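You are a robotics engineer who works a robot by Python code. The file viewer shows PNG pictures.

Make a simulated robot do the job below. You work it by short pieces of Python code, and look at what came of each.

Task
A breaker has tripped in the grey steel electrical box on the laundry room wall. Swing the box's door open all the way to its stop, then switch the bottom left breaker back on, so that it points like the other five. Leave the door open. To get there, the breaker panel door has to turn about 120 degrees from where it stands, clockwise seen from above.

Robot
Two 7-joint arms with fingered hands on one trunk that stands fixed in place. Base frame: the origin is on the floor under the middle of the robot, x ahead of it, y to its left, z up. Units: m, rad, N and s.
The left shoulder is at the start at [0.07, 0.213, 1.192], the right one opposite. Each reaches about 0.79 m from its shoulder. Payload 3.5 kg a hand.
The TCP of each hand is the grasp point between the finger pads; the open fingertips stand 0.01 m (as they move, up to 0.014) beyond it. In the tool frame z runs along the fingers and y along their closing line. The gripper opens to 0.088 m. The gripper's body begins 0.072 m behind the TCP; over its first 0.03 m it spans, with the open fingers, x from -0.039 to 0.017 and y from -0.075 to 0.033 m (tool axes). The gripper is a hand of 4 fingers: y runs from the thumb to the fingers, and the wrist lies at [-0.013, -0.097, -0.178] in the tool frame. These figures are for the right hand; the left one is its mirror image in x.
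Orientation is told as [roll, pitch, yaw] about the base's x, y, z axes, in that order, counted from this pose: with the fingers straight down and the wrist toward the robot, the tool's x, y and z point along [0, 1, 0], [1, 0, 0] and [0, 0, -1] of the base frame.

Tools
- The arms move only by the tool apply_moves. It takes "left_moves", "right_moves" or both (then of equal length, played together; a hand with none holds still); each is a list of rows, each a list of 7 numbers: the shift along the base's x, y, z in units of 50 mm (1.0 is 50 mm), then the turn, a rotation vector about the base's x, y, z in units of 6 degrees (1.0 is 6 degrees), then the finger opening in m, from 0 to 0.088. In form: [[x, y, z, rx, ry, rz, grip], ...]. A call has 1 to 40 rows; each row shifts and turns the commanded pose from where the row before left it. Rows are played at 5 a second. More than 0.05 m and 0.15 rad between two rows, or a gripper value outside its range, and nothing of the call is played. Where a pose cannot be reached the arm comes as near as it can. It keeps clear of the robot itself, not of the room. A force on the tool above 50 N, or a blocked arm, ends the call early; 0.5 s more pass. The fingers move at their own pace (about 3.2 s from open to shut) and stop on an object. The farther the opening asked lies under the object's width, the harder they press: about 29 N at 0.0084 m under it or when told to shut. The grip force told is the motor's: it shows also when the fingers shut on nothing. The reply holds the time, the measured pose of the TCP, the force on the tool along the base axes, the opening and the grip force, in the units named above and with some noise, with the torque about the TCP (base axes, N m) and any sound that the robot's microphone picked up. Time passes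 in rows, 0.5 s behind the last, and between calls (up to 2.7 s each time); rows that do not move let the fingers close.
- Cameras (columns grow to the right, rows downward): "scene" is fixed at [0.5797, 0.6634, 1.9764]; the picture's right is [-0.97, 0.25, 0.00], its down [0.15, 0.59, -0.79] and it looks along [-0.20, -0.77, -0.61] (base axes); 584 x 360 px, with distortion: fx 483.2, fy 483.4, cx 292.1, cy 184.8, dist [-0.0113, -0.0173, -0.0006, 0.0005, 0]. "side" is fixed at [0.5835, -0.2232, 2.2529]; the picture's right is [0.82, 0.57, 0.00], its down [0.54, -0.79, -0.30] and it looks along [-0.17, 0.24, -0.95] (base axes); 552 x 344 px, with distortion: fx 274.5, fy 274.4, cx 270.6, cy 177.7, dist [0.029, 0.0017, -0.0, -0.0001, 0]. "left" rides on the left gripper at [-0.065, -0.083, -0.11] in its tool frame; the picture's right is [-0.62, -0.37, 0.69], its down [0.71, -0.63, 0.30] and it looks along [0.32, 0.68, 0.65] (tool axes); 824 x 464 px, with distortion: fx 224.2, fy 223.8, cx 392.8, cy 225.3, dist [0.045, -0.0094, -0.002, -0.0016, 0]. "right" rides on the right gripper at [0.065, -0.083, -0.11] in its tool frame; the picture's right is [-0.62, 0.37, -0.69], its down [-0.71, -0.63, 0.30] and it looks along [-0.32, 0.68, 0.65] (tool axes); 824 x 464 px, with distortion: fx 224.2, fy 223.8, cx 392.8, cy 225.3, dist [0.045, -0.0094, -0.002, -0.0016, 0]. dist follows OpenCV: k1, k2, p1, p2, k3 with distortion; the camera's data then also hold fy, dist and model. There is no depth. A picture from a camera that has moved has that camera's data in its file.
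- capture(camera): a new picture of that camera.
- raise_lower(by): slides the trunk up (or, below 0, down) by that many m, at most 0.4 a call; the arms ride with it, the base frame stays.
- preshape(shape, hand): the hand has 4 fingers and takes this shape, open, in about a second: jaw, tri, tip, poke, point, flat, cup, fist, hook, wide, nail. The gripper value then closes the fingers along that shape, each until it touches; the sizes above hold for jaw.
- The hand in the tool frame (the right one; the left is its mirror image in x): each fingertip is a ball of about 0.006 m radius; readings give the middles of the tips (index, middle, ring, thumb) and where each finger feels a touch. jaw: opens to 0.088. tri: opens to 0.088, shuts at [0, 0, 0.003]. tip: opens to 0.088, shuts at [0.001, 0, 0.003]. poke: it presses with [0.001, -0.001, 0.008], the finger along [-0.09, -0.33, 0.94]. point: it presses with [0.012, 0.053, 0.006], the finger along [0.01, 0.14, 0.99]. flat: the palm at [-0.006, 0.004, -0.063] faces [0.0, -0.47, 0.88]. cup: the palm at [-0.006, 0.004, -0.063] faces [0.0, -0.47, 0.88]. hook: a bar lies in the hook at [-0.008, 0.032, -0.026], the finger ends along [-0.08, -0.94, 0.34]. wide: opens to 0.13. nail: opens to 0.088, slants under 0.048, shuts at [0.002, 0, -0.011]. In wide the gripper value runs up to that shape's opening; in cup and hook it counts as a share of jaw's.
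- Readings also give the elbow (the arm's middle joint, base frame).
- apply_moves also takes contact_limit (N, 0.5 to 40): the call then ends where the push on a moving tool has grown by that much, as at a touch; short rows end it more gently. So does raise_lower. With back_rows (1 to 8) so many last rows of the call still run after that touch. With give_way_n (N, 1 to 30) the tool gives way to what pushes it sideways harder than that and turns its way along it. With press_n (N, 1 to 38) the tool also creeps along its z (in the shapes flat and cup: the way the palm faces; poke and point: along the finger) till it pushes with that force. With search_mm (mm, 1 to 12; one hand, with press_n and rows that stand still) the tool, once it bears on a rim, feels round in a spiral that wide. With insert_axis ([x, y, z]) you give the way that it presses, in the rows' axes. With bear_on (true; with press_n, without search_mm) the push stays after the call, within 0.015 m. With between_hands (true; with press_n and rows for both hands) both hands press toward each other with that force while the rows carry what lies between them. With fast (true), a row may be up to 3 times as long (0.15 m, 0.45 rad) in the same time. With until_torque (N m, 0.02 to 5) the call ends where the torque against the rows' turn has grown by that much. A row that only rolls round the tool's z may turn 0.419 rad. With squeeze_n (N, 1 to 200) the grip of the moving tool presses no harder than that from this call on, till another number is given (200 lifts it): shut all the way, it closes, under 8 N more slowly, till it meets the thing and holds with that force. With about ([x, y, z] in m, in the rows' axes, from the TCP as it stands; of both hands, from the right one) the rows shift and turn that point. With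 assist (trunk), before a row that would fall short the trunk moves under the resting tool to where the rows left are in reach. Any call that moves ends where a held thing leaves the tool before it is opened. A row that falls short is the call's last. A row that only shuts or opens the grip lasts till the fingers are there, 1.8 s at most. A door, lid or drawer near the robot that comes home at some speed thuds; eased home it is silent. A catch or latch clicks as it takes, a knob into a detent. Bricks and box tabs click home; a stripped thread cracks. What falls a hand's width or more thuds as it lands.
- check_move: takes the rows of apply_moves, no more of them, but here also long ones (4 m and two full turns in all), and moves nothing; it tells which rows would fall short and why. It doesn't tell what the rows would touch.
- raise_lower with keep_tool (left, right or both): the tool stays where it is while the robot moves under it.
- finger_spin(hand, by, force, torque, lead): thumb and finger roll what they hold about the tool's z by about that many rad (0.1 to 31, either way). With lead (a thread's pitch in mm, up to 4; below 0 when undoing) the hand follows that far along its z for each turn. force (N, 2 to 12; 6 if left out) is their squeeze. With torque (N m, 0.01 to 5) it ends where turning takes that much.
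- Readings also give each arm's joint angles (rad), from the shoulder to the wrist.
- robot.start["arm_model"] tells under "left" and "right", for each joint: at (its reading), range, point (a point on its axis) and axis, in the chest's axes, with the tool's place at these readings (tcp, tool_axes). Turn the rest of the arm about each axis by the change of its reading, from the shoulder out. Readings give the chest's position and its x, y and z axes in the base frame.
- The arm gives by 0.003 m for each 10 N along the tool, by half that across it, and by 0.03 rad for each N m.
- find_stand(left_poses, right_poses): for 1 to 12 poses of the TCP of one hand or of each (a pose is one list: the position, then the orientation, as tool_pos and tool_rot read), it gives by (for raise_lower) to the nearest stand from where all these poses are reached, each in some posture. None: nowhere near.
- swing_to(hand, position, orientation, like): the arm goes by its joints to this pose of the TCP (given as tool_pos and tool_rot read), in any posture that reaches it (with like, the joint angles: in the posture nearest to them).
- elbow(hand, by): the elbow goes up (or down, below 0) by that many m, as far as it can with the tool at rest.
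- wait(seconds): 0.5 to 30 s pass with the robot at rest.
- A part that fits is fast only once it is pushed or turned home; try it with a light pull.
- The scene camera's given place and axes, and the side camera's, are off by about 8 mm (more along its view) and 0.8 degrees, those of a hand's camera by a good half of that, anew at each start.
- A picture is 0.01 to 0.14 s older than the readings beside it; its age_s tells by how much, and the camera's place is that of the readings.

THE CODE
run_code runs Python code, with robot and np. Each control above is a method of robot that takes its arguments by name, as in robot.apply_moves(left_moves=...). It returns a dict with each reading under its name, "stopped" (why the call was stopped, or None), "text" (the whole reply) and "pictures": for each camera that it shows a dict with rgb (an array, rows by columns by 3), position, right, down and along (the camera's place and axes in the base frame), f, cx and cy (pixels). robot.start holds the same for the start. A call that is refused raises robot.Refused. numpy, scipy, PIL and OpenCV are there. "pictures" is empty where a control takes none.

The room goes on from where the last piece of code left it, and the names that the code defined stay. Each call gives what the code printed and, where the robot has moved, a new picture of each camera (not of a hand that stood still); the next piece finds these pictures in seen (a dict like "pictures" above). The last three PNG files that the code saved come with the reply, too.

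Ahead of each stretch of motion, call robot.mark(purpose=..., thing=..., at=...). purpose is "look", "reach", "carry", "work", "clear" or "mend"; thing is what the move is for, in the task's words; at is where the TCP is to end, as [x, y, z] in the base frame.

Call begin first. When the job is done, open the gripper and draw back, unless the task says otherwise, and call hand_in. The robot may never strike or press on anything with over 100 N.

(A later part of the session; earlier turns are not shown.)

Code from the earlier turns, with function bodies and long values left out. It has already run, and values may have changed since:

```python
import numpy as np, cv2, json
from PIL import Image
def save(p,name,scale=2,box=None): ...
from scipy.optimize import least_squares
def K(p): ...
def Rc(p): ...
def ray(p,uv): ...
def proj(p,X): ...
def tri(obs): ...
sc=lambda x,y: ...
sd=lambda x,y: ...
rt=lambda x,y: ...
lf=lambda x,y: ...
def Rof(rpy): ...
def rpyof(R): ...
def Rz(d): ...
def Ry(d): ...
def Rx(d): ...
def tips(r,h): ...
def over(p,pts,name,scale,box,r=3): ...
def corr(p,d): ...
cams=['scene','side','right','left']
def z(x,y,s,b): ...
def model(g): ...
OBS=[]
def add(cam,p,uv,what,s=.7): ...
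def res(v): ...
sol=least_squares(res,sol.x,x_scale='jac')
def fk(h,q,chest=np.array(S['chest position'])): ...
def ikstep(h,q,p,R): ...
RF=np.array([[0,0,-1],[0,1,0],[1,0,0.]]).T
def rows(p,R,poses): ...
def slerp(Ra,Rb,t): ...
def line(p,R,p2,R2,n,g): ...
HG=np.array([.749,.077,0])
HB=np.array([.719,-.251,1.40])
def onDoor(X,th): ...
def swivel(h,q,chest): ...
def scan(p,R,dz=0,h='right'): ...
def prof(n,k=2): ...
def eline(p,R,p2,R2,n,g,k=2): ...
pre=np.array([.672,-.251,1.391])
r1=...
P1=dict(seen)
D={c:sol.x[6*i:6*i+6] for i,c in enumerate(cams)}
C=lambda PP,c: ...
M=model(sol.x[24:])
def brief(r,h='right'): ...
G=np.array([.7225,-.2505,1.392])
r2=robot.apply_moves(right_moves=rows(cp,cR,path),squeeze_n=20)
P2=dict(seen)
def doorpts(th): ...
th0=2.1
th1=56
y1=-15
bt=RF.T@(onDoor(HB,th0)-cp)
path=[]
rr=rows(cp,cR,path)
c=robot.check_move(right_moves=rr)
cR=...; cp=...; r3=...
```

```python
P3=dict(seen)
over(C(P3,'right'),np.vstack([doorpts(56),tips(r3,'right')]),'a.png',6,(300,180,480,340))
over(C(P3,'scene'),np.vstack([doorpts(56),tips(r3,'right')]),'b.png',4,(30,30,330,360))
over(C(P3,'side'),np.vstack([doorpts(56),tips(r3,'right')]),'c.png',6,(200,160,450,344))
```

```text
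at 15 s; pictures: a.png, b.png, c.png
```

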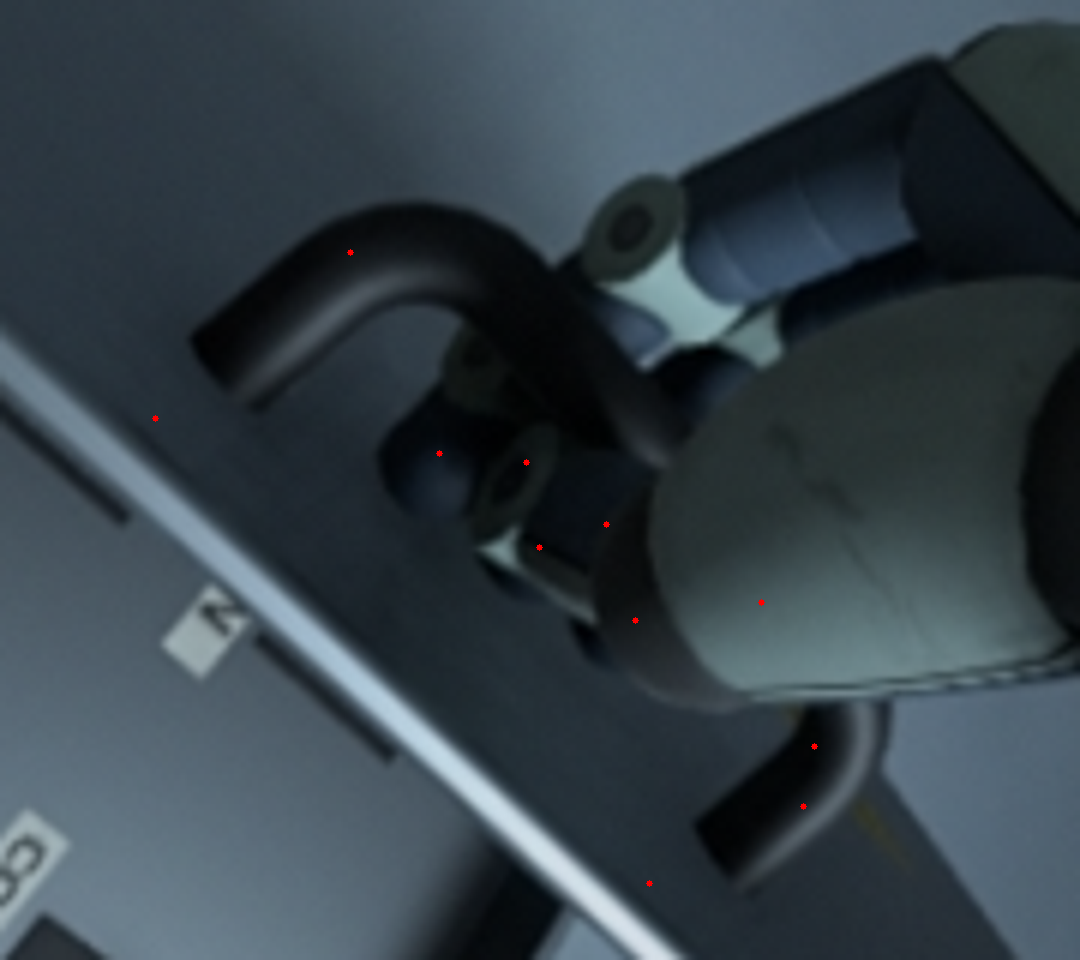

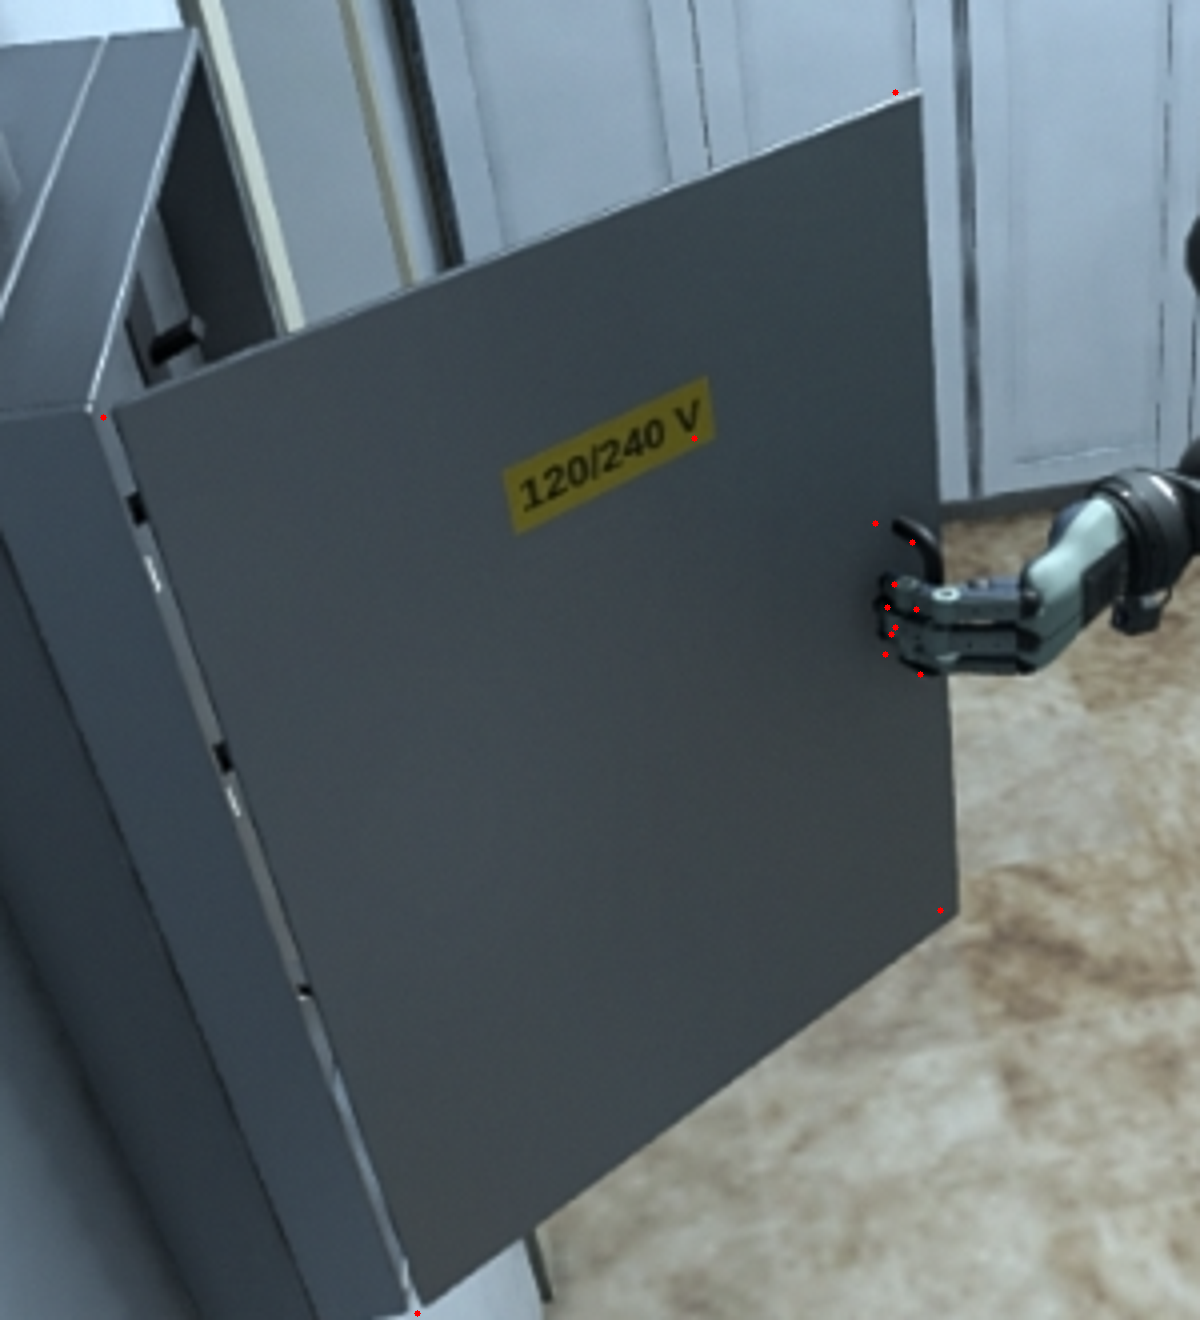

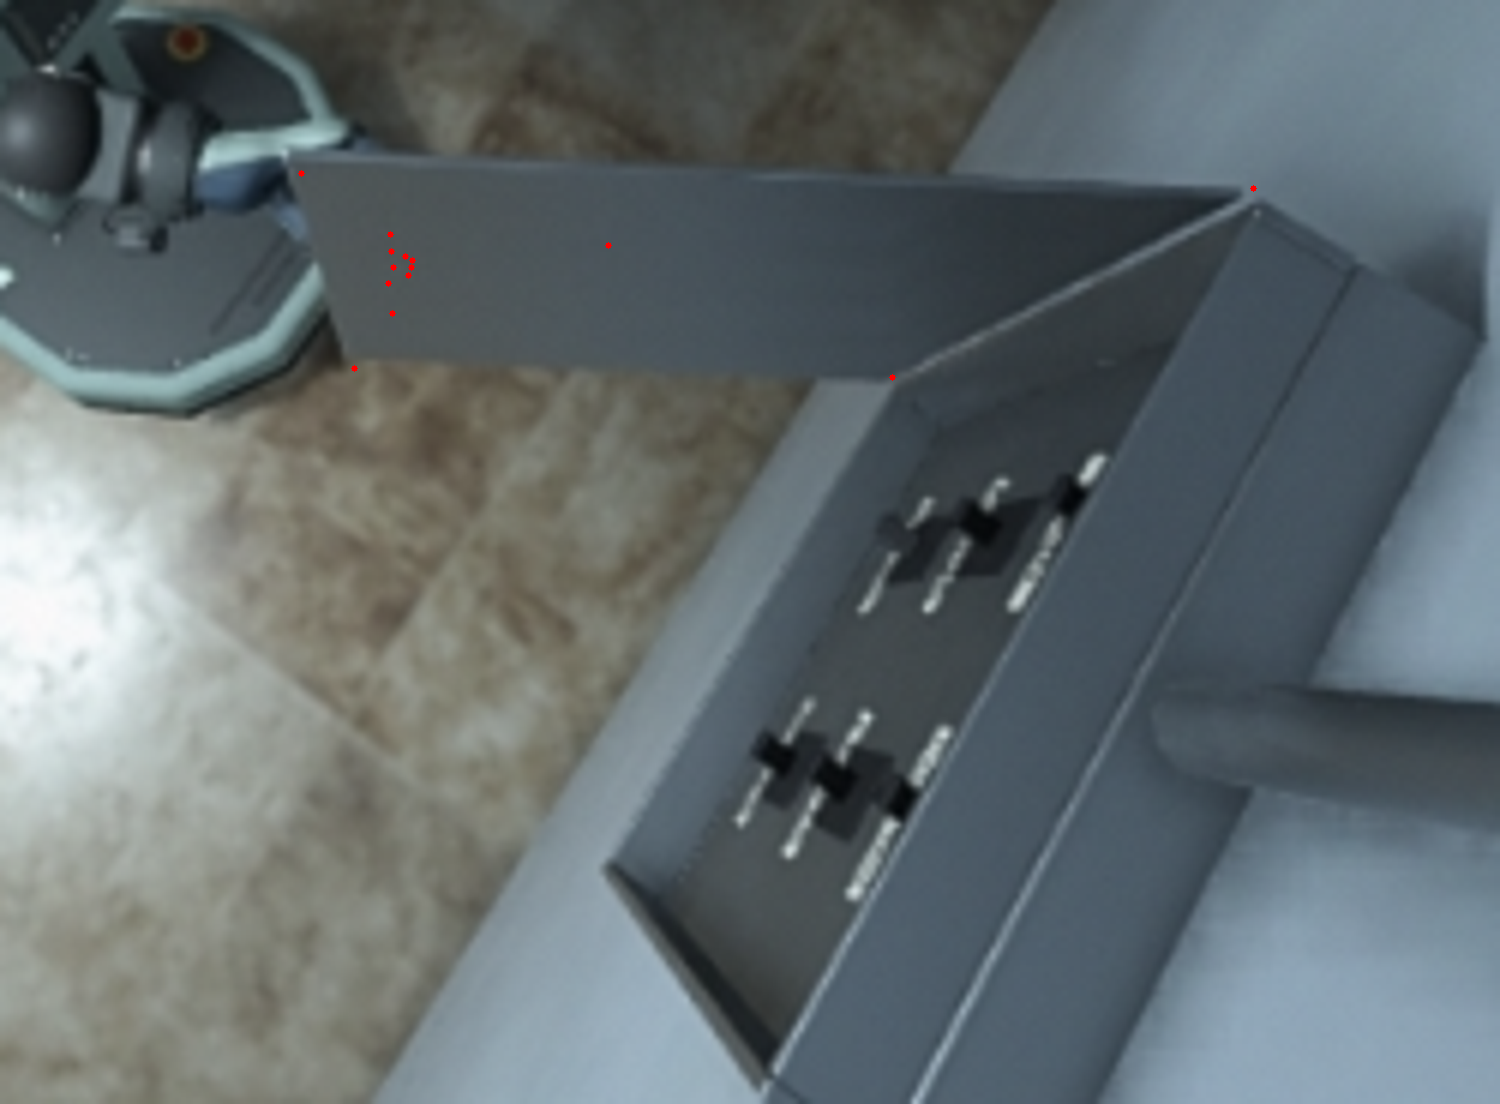

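```python
TH={'2':2.1,'3':57.}
def add2(cam,PP,uv,what,s=.7): OBS.append((cam,PP[cam],np.array(uv),what,s))
b=(30,30)
for uv,w in [((921,97),'TR'),((959,912),'BR'),((113,413),'TL'),((424,1310),'BL'),((716,439),'lab'),((899,523),'Htb')]: add2('scene',P3,z(*uv,4,b),w+'@3')
for uv,w in [((288,151),'TR'),((346,352),'BR')]: add2('side',P3,z(*uv,6,(200,160)),w+'@3',1)
for uv,w in [((222,375),'Hbb'),((717,858),'Htb')]: add2('right',P3,z(*uv,6,(300,180)),w+'@3',1.5)
add2('right',P1,z(170,345,6,(270,200)),'Hbb',1.2);add2('right',P1,z(947,891,2,(0,0)),'TR',1);add2('right',P1,z(665,3,2,(0,0)),'BL',1)
add2('right',P2,z(138,298,7,(320,190)),'Hbb@2',1.5);add2('right',P2,z(650,810,7,(320,190)),'Htb@2',2)
add2('scene',P2,z(249,76,7,(55,25)),'TR@2');add2('scene',P2,z(311,685,7,(55,25)),'lab@2')
T1=tips(r1,'right')
for uv,i in [((698,228),0),((768,304),1)]: add2('right',P1,z(*uv,6,(270,200)),T1[i],1.5)
FREE={}
def unpack(v):
    D={c:v[6*i:6*i+6] for i,c in enumerate(cams)};M=model(v[24:36]);H=np.r_[v[36:38],0]
    th=dict(zip(TH,v[38:38+len(TH)]));F=dict(zip(FREE,v[38+len(TH):].reshape(-1,3)));return D,M,H,th,F
def res2(v):
    D,M,H,th,F=unpack(v);r=[]
    for cam,p,uv,w,s in OBS:
        if not isinstance(w,str): X=w
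        elif w in F: X=F[w]
        elif '@' in w:
            a,k=w.split('@');X=H+Rz(-th[k])@(M[a]-H)
        else: X=M[w]
        r+=list((proj(corr(p,D[cam]),X)[0]-uv)/s)
    for c in cams:
        k=1 if c in('scene','side') else .55
        r+=list(D[c][:3]/(np.array([.005,.005,.008])*k))+list(D[c][3:]/(.009*k))
    return np.array(r)
base=np.r_[sol.x,.745,.077]
def fit():
    global base,D,M,HG,TH,FREE
    s=least_squares(res2,np.r_[base,list(TH.values()),np.array(list(FREE.values())).ravel()],x_scale='jac')
    base=s.x[:38];D,M,HG,TH,FREE=unpack(s.x)
    print('cost',s.cost,len(s.fun),'max',abs(s.fun).max());print(s.x[:24].reshape(4,6).round(4),s.x[24:36].round(4),HG.round(4),TH,{k:v.round(4) for k,v in FREE.items()});return s
s=fit()
HB=(M['Ht']+M['Hb'])/2
p3=np.array(r3['right_tool_pos']);R3=Rof(r3['right_tool_rot'])
for k,v in [('bar',HB),('edge',M['TR'])]:
    X=onDoor(v,TH['3']);print(k,X.round(4),(R3.T@(X-p3)).round(4))
```

```text
cost 23.00681502504925 130 max 1.9949046495504807
[[ 0.0002  0.01   -0.0032 -0.0031  0.0098  0.0024]
 [-0.0023  0.0007  0.0008 -0.0002 -0.0009  0.0016]
 [ 0.0033  0.0006 -0.0017  0.0045  0.0011 -0.0022]
 [-0.0001  0.0042 -0.0001  0.0006 -0.0007  0.0016]] [ 0.7453  0.0784  0.358  -0.108   1.1513  1.6494  0.3293  0.0248  1.3594
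  1.4403  0.2298  1.5349] [0.7454 0.0797 0.    ] {'2': np.float64(2.0860374125288272), '3': np.float64(57.55095822599009)} {}
bar [ 0.4528 -0.0761  1.3999] [-0.0065  0.0032 -0.021 ]
edge [ 0.4418 -0.1124  1.6494] [-0.256  -0.0345 -0.0227]
at 15 s; pictures: none, as the robot has not moved
```

```python
def hit(p,uv,ax,val):
    o,d=ray(p,uv);return o+d*(val-o[ax])/d[ax]
p2=np.array(r2['right_tool_pos']);R2=Rof(r2['right_tool_rot'])
for n,uv,h in [('DIP',(505,330),1.42),('PIP',(473,257),1.422),('MCP',(365,175),1.425),('back',(355,155),1.42),('back2',(135,240),1.42),('cuff',(100,185),1.405),('thIP',(442,372),1.40),('thMP',(342,360),1.40)]:
    print(n,(R2.T@(hit(C(P2,'side'),z(*uv,9,(250,260)),2,h)-p2)).round(3))
over(C(P1,'side'),T1,'a.png',10,(190,250,310,320))
```

```text
DIP [-0.027  0.012 -0.009]
PIP [-0.029  0.024 -0.029]
MCP [-0.032  0.025 -0.07 ]
back [-0.027  0.028 -0.075]
back2 [-0.027 -0.033 -0.118]
cuff [-0.012 -0.027 -0.136]
thIP [-0.007 -0.01  -0.016]
thMP [-0.007 -0.025 -0.044]
at 15 s; pictures: a.png
```

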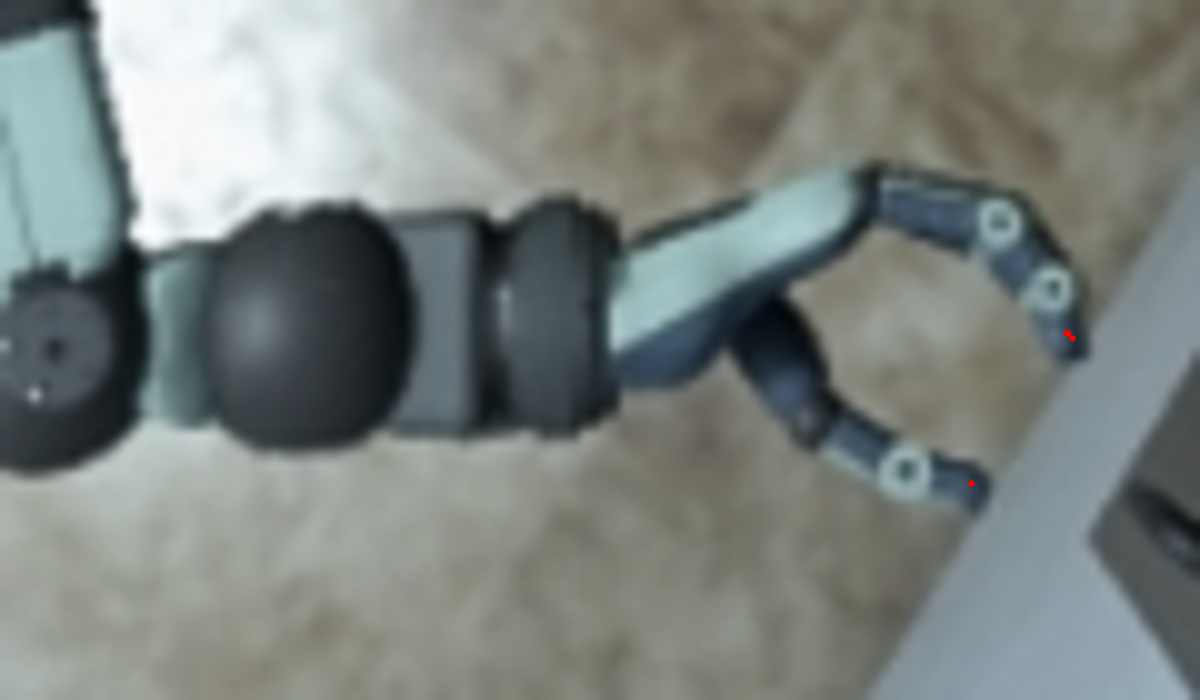

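```python
offs=[(.001,-.004),(.002,-.008),(.003,-.012),(.004,-.016),(.004,-.02),(.004,-.026),(.004,-.036),(.004,-.046),(.003,-.051)]
path=[(cp+cR@np.array([0,a,b]),cR,.022) for a,b in offs]
rr=rows(cp,cR,path);c=robot.check_move(right_moves=rr);print(c['text'],path[-1][0])
if 'every row' in c['text']:
    robot.mark(purpose='clear',thing="the box's door handle",at=path[-1][0].tolist())
    r4=robot.apply_moves(right_moves=rr);brief(r4);cp,cR=path[-1][:2]
```

```text
every row is in reach
right fingertips at the last pose, as now bent (base frame): [[0.426, -0.07, 1.385], [0.427, -0.068, 1.402], [0.423, -0.067, 1.416], [0.424, -0.064, 1.393]] [ 0.42657287 -0.0702497   1.392     ]
stopped: None
time: 17.1
right_tool_pos: [0.4247, -0.0702, 1.3934]
right_tool_rot: [-1.571, 0.0, 1.309]
right_contact_force: [-0.2, 0.6, 0.4]
right_wrist_torque: [-0.01, 0.0, -0.02]
right_finger_gap: 0.0207
right_grip_force: 0.1
right_shape: jaw
right_fingertips: [[0.0048, 0.0176, 0.0029], [-0.0087, 0.0173, 0.0028], [-0.0241, 0.0174, 0.0006], [-0.0003, -0.0171, 0.003]]
right_joint angles: [2.78, 0.644, 1.559, 2.318, 1.187, 0.382, -1.614]
right_elbow: [0.1628, -0.3662, 1.4298]
right joints allow a turn about the tool's z of: [0.524, -1.222]
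at 17 s; pictures: scene, right, side
```

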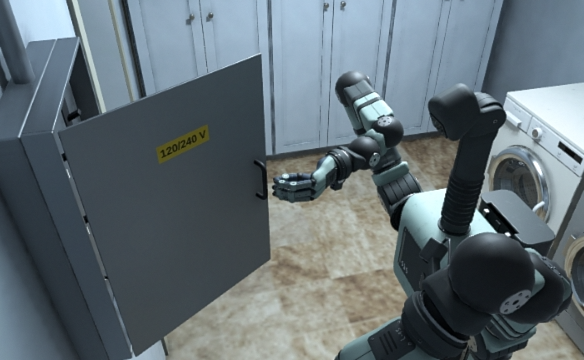

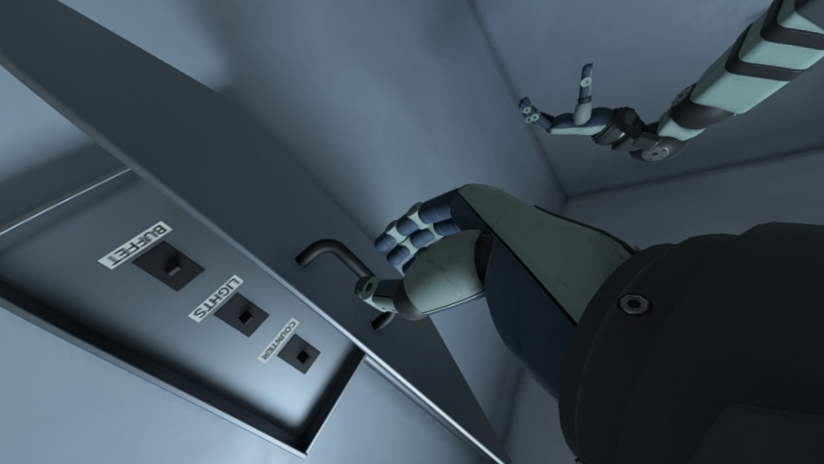

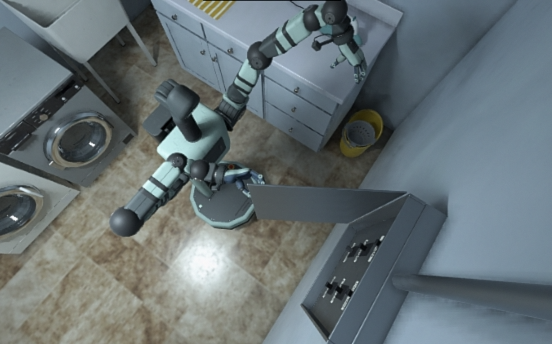

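```python
P4=dict(seen)
from scipy.interpolate import CubicSpline
OUT=np.array([(0.017,0.004,.007),(0.025,-0.009,.007),(0.032,-0.029,.008),(.027,-.05,.008),(0.022,-0.07,.01),(-.02,-.09,.015),(-0.06,-0.125,.04),(-0.017,0.003,.008),(-0.024,-0.017,.008),(-0.032,-0.046,.01)])
def indoor(X,th):
    v=(np.atleast_2d(X)-HG)@Rz(-th);return np.c_[-v[:,1],v[:,0]]   # s along door, n inward
def doorxy(s,n,th,zz): return HG+Rz(-th)@np.array([n,-s,zz])
def clear(p,R,th):
    X=p+np.c_[np.zeros(len(OUT)),OUT[:,:2]]@R.T;sn=indoor(X,th)
    d=np.hypot(np.maximum(sn[:,0]-.3595,0),np.maximum(abs(sn[:,1]-.002)-.002,0))-OUT[:,2]
    d2=np.hypot(sn[:,0]-.3306,sn[:,1]+.025)-.005-OUT[:,2]
    d=np.minimum(d,d2);return d.min(),d.argmin()
def pushpose(th,yaw,s=.31,zz=1.392):
    R=Rz(yaw)@RF;p=doorxy(s,0,th,zz)
    sn=indoor(p+np.c_[np.zeros(len(OUT)),OUT[:,:2]]@R.T,th)
    n=.004-(sn[:,1]-OUT[:,2]).min()
    return doorxy(s,n,th,zz),R
E=doorxy(.295,.052,58,1.392)
W=np.array([[cp[0],cp[1],-15],[.411,-.10,-3],[.418,-.145,14],[.462,-.166,31],[.505,-.145,42],[E[0],E[1],46]])
u=np.r_[0,np.cumsum(np.linalg.norm(np.diff(W*[1,1,.002],axis=0),axis=1))];cs=CubicSpline(u/u[-1],W,bc_type='natural')
ts=np.cumsum(np.minimum(1,np.arange(1,13)/2.5));ts/=ts[-1]
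go=[(np.array([w[0],w[1],1.392]),Rz(w[2])@RF,.022) for w in cs(ts)]
for p,R,g in go: print(p.round(3),np.round(clear(p,R,58),4))
push=[]
for t in prof(24,2):
    th=56+(114-56)*t;p,R=pushpose(th,46,.295+.02*t);push.append((p,R,.022))
print([ (p.round(3).tolist()) for p,R,g in push[::4]],push[-1][0])
print(robot.check_move(right_moves=rows(cp,cR,go+push+[(*pushpose(125,46,.315),.022)]))['text'])
over(C(P4,'scene'),np.array([onDoor(v,58) for v in M.values()]),'a.png',4,(150,30,330,290))
```

```text
[ 0.423 -0.076  1.392] [0.0136 0.    ]
[ 0.416 -0.088  1.392] [0.0168 7.    ]
[ 0.41  -0.105  1.392] [0.0222 7.    ]
[ 0.409 -0.123  1.392] [0.0221 0.    ]
[ 0.415 -0.14   1.392] [0.0208 0.    ]
[ 0.426 -0.154  1.392] [0.0216 0.    ]
[ 0.442 -0.163  1.392] [0.0248 0.    ]
[ 0.46  -0.166  1.392] [0.028 1.   ]
[ 0.479 -0.162  1.392] [0.0291 1.    ]
[ 0.496 -0.153  1.392] [0.0263 2.    ]
[ 0.511 -0.138  1.392] [0.0228 2.    ]
[ 0.523 -0.121  1.392] [0.016 2.   ]
[[0.518, -0.112, 1.392], [0.484, -0.067, 1.392], [0.457, -0.015, 1.392], [0.441, 0.041, 1.392], [0.436, 0.1, 1.392], [0.442, 0.16, 1.392]] [0.44928379 0.18904044 1.392     ]
every row is in reach
right fingertips at the last pose, as now bent (base frame): [[0.465, 0.261, 1.388], [0.465, 0.261, 1.402], [0.463, 0.258, 1.417], [0.49, 0.237, 1.393]]
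at 17 s; pictures: scene, side, a.png
```

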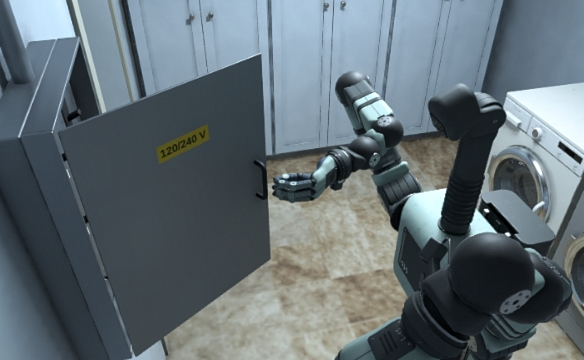

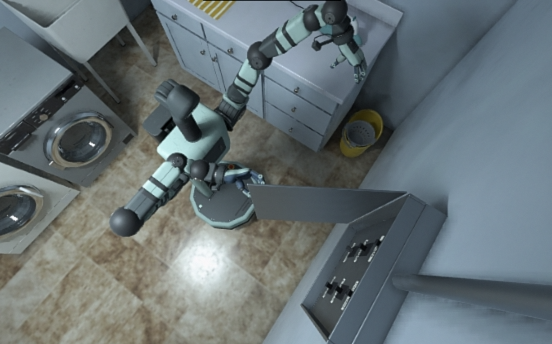

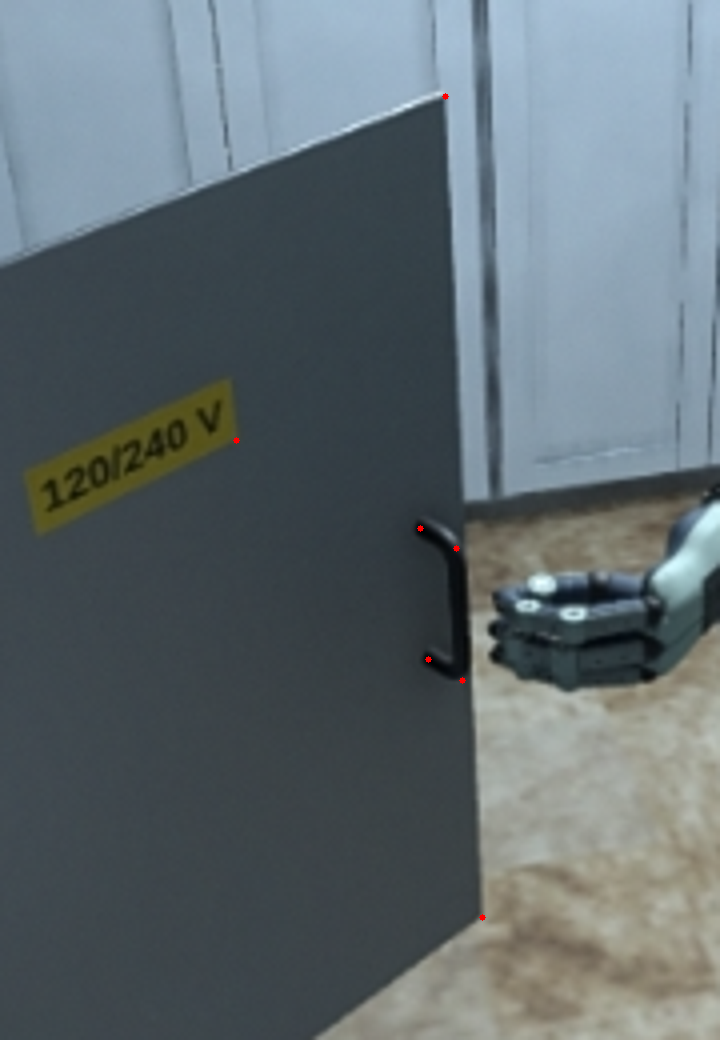

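```python
robot.mark(purpose='reach',thing="the inner face of the box's door",at=go[-1][0].tolist())
r5=robot.apply_moves(right_moves=rows(cp,cR,go));brief(r5);cp,cR=go[-1][:2]
P5=r5['pictures'];print(P5.keys())
if 'right' not in P5: P5=robot.capture(camera='right')['pictures']
save(P5['right'],'a.png',2)
if r5['stopped'] is None and np.linalg.norm(np.array(r5['right_tool_pos'])-cp)<.006:
    push=[]
    for t in prof(24,3):
        th=55+(112-55)*t;p,R=pushpose(th,46,.298+.017*t);push.append((p,R,.022))
    robot.mark(purpose='work',thing="the box's door",at=push[-1][0].tolist())
    r6=robot.apply_moves(right_moves=rows(cp,cR,push));brief(r6);cp,cR=push[-1][:2]
```

```text
stopped: None
time: 20.1
right_tool_pos: [0.521, -0.1205, 1.3936]
right_tool_rot: [-1.569, 0.001, 2.37]
right_contact_force: [0.7, -0.5, -0.4]
right_wrist_torque: [0.0, 0.01, 0.0]
right_finger_gap: 0.0207
right_grip_force: 0.1
right_shape: jaw
right_fingertips: [[0.0048, 0.0176, 0.0029], [-0.0087, 0.0173, 0.0028], [-0.0241, 0.0174, 0.0006], [-0.0003, -0.0171, 0.003]]
right_joint angles: [2.091, 1.0, 1.566, 1.557, 0.099, -0.902, -2.709]
right_elbow: [0.2308, -0.4476, 1.2837]
right joints allow a turn about the tool's z of: [2.443, -1.047]
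dict_keys([])
stopped: None
time: 25.9
right_tool_pos: [0.4438, 0.1794, 1.3931]
right_tool_rot: [-1.566, 0.004, 2.369]
right_contact_force: [1.0, 0.8, -0.5]
right_wrist_torque: [0.01, -0.01, 0.0]
right_finger_gap: 0.0207
right_grip_force: 0.0
right_shape: jaw
right_fingertips: [[0.0048, 0.0176, 0.0029], [-0.0087, 0.0173, 0.0028], [-0.0241, 0.0174, 0.0006], [-0.0003, -0.0171, 0.003]]
right_joint angles: [2.154, 0.382, 1.618, 1.716, 0.117, -0.133, -2.569]
right_elbow: [0.3079, -0.296, 1.3484]
right joints allow a turn about the tool's z of: [2.269, -1.222]
at 26 s; pictures: scene, right, side, a.png
```

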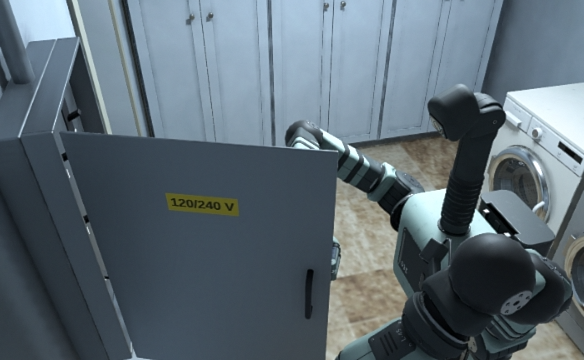

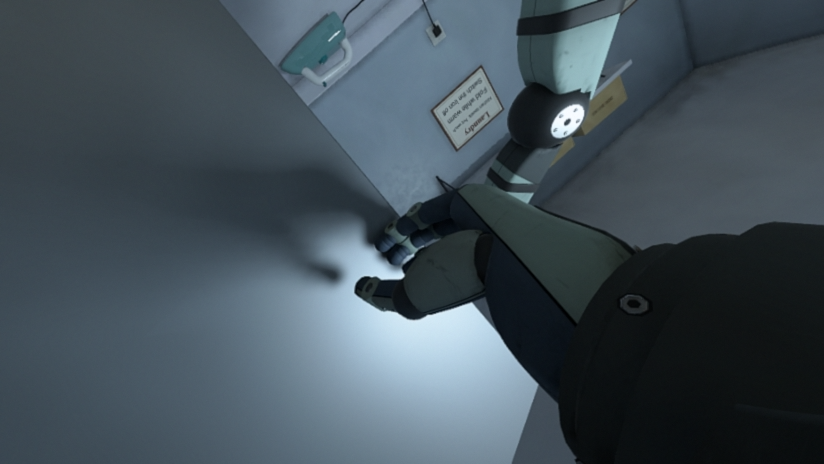

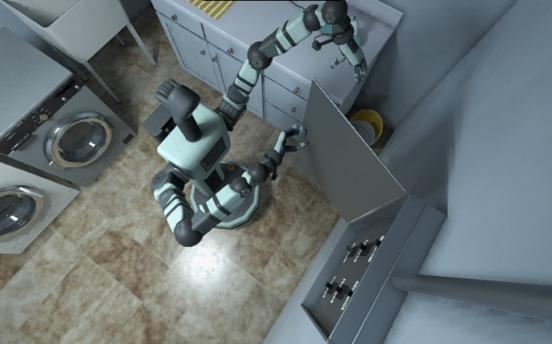

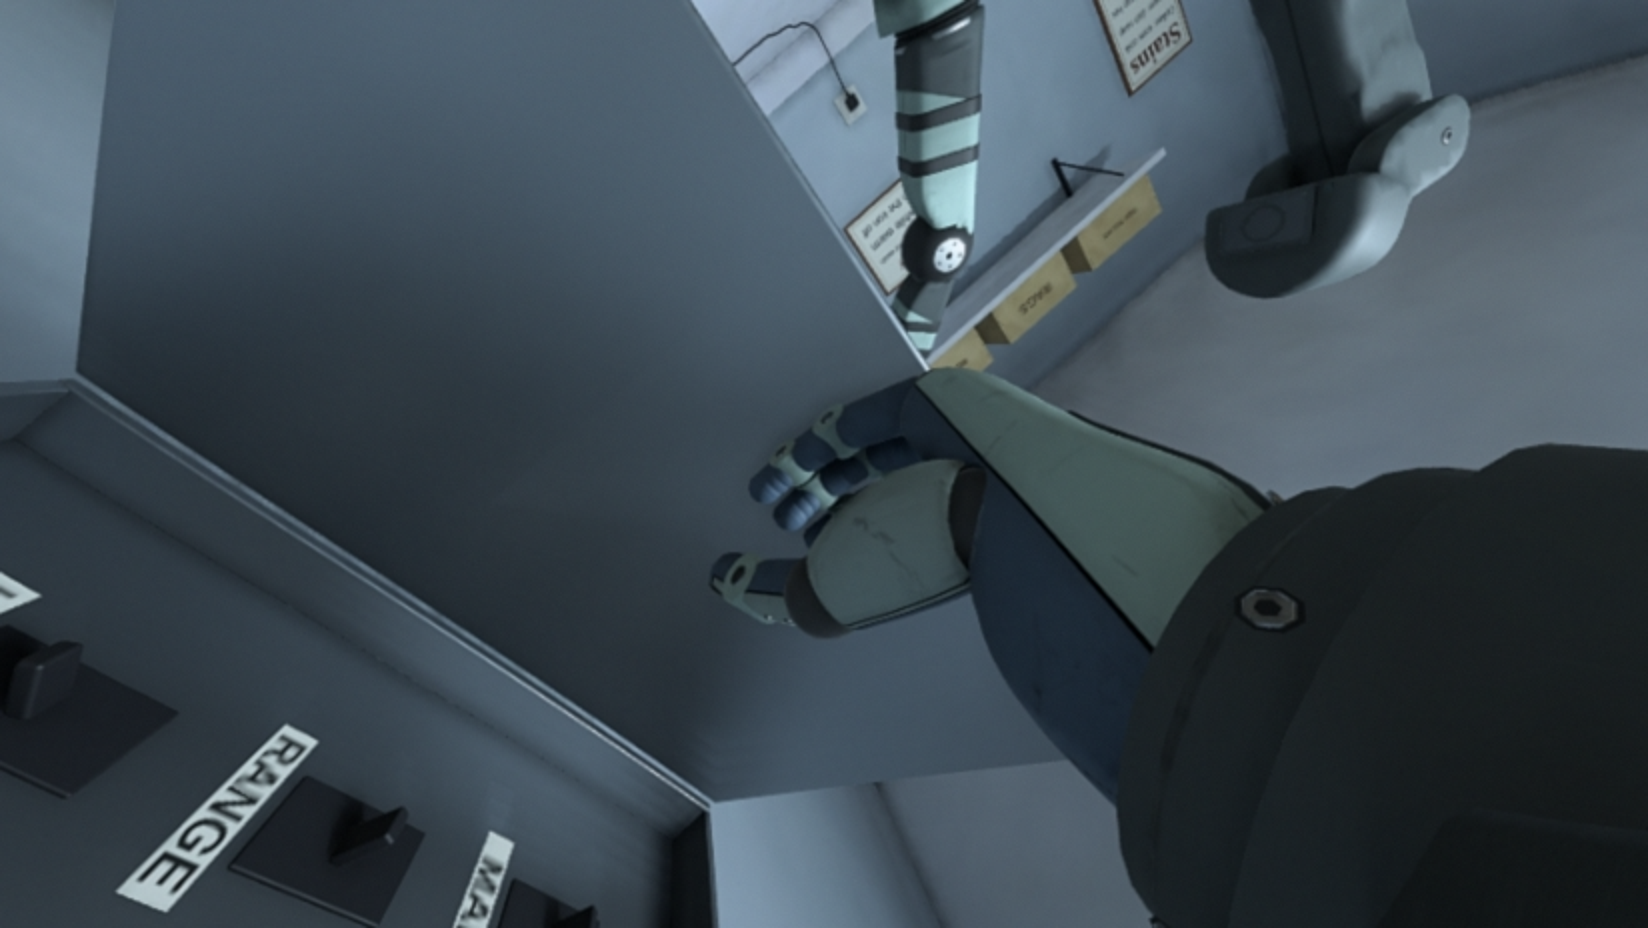

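```python
P6=dict(seen)
def angle_from(p,uv,X):
    s=least_squares(lambda t:proj(p,onDoor(X,t[0]))[0]-uv,[110.]);return s.x.round(1),s.fun.round(1)
print(angle_from(C(P6,'scene'),(337,152),M['TR']),angle_from(C(P6,'side'),(314,77),M['TR']))
push=[(*pushpose(th,46,.315),.022) for th in np.arange(112.7,126.1,.7)]
robot.mark(purpose='work',thing="the box's door, to its stop",at=pushpose(120,46,.315)[0].tolist())
r7=robot.apply_moves(right_moves=rows(cp,cR,push),contact_limit=5);brief(r7)
```

```text
(array([111.5]), array([-0.5, -0.1])) (array([112.4]), array([0.3, 0.4]))
stopped: stopped in row 14 (right hand): the force on the tool changed by as much as was asked; the commanded pose now lies on the row's line, as far along as the tool got
time: 29.2
right_tool_pos: [0.4605, 0.2222, 1.3911]
right_tool_rot: [-1.565, 0.006, 2.377]
right_contact_force: [-2.4, -3.6, -1.1]
right_wrist_torque: [-0.03, 0.0, 0.03]
right_finger_gap: 0.0201
right_grip_force: 0.0
right_shape: jaw
right_fingertips: [[0.0049, 0.0159, 0.0032], [-0.0087, 0.0173, 0.0028], [-0.0241, 0.0174, 0.0006], [-0.0003, -0.0171, 0.003]]
right_touch: [[0.0079, 0.0164, 0.0096], -, -, -]
right_joint angles: [2.149, 0.225, 1.583, 1.536, 0.086, -0.162, -2.581]
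right_elbow: [0.3147, -0.2521, 1.3543]
right joints allow a turn about the tool's z of: [2.443, -1.396]
stopped in row 14 (right hand): the force on the tool changed by as much as was asked; the commanded pose now lies on the row's line, as far along as the tool got
at 29 s; pictures: scene, right, side
```

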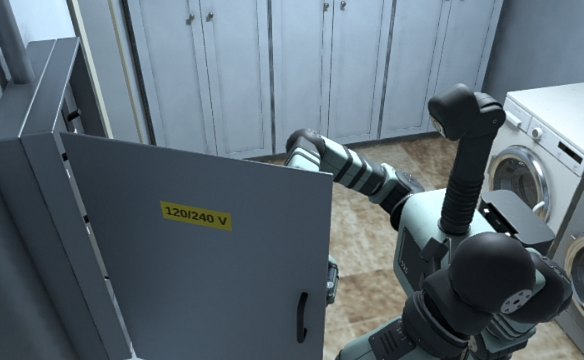

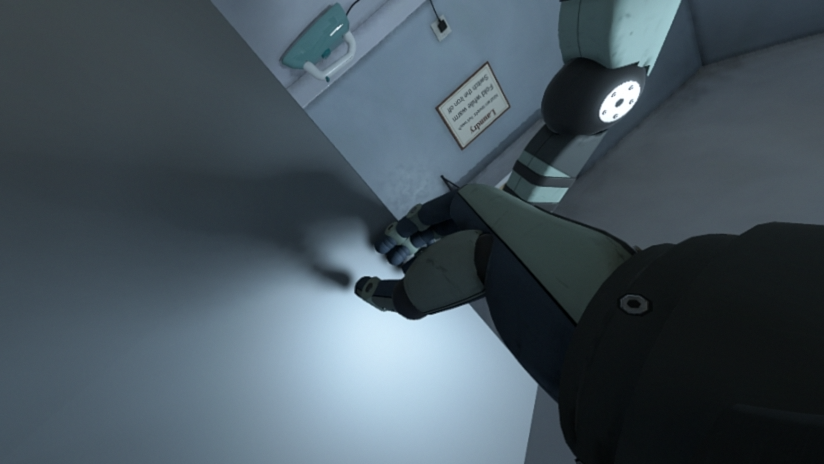

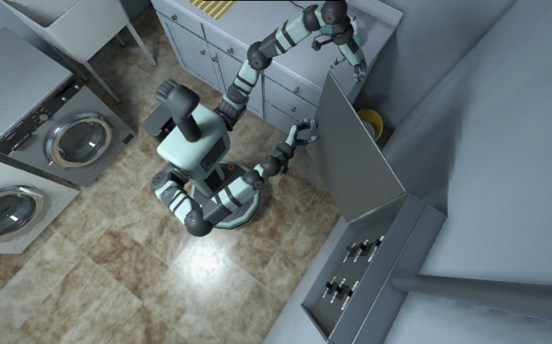

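```python
P7=dict(seen)
print(angle_from(C(P7,'scene'),(332,174),M['TR']),angle_from(C(P7,'side'),(329,70),M['TR']))
def savb(p,name,scale,box,gam=.55):
    a=(255*(p['rgb']/255.)**gam).astype(np.uint8);im=Image.fromarray(a).crop(box)
    im.resize((int(im.width*scale),int(im.height*scale)),Image.BICUBIC).save(name)
savb(P5['right'],'a.png',6,(0,280,230,464))
savb(P3['right'],'b.png',5,(80,160,350,390))
savb(P7['side'],'c.png',14,(315,225,395,315))
```

```text
(array([118.8]), array([-0.4, -0.1])) (array([119.6]), array([0.1, 0.2]))
at 29 s; pictures: a.png, b.png, c.png
```

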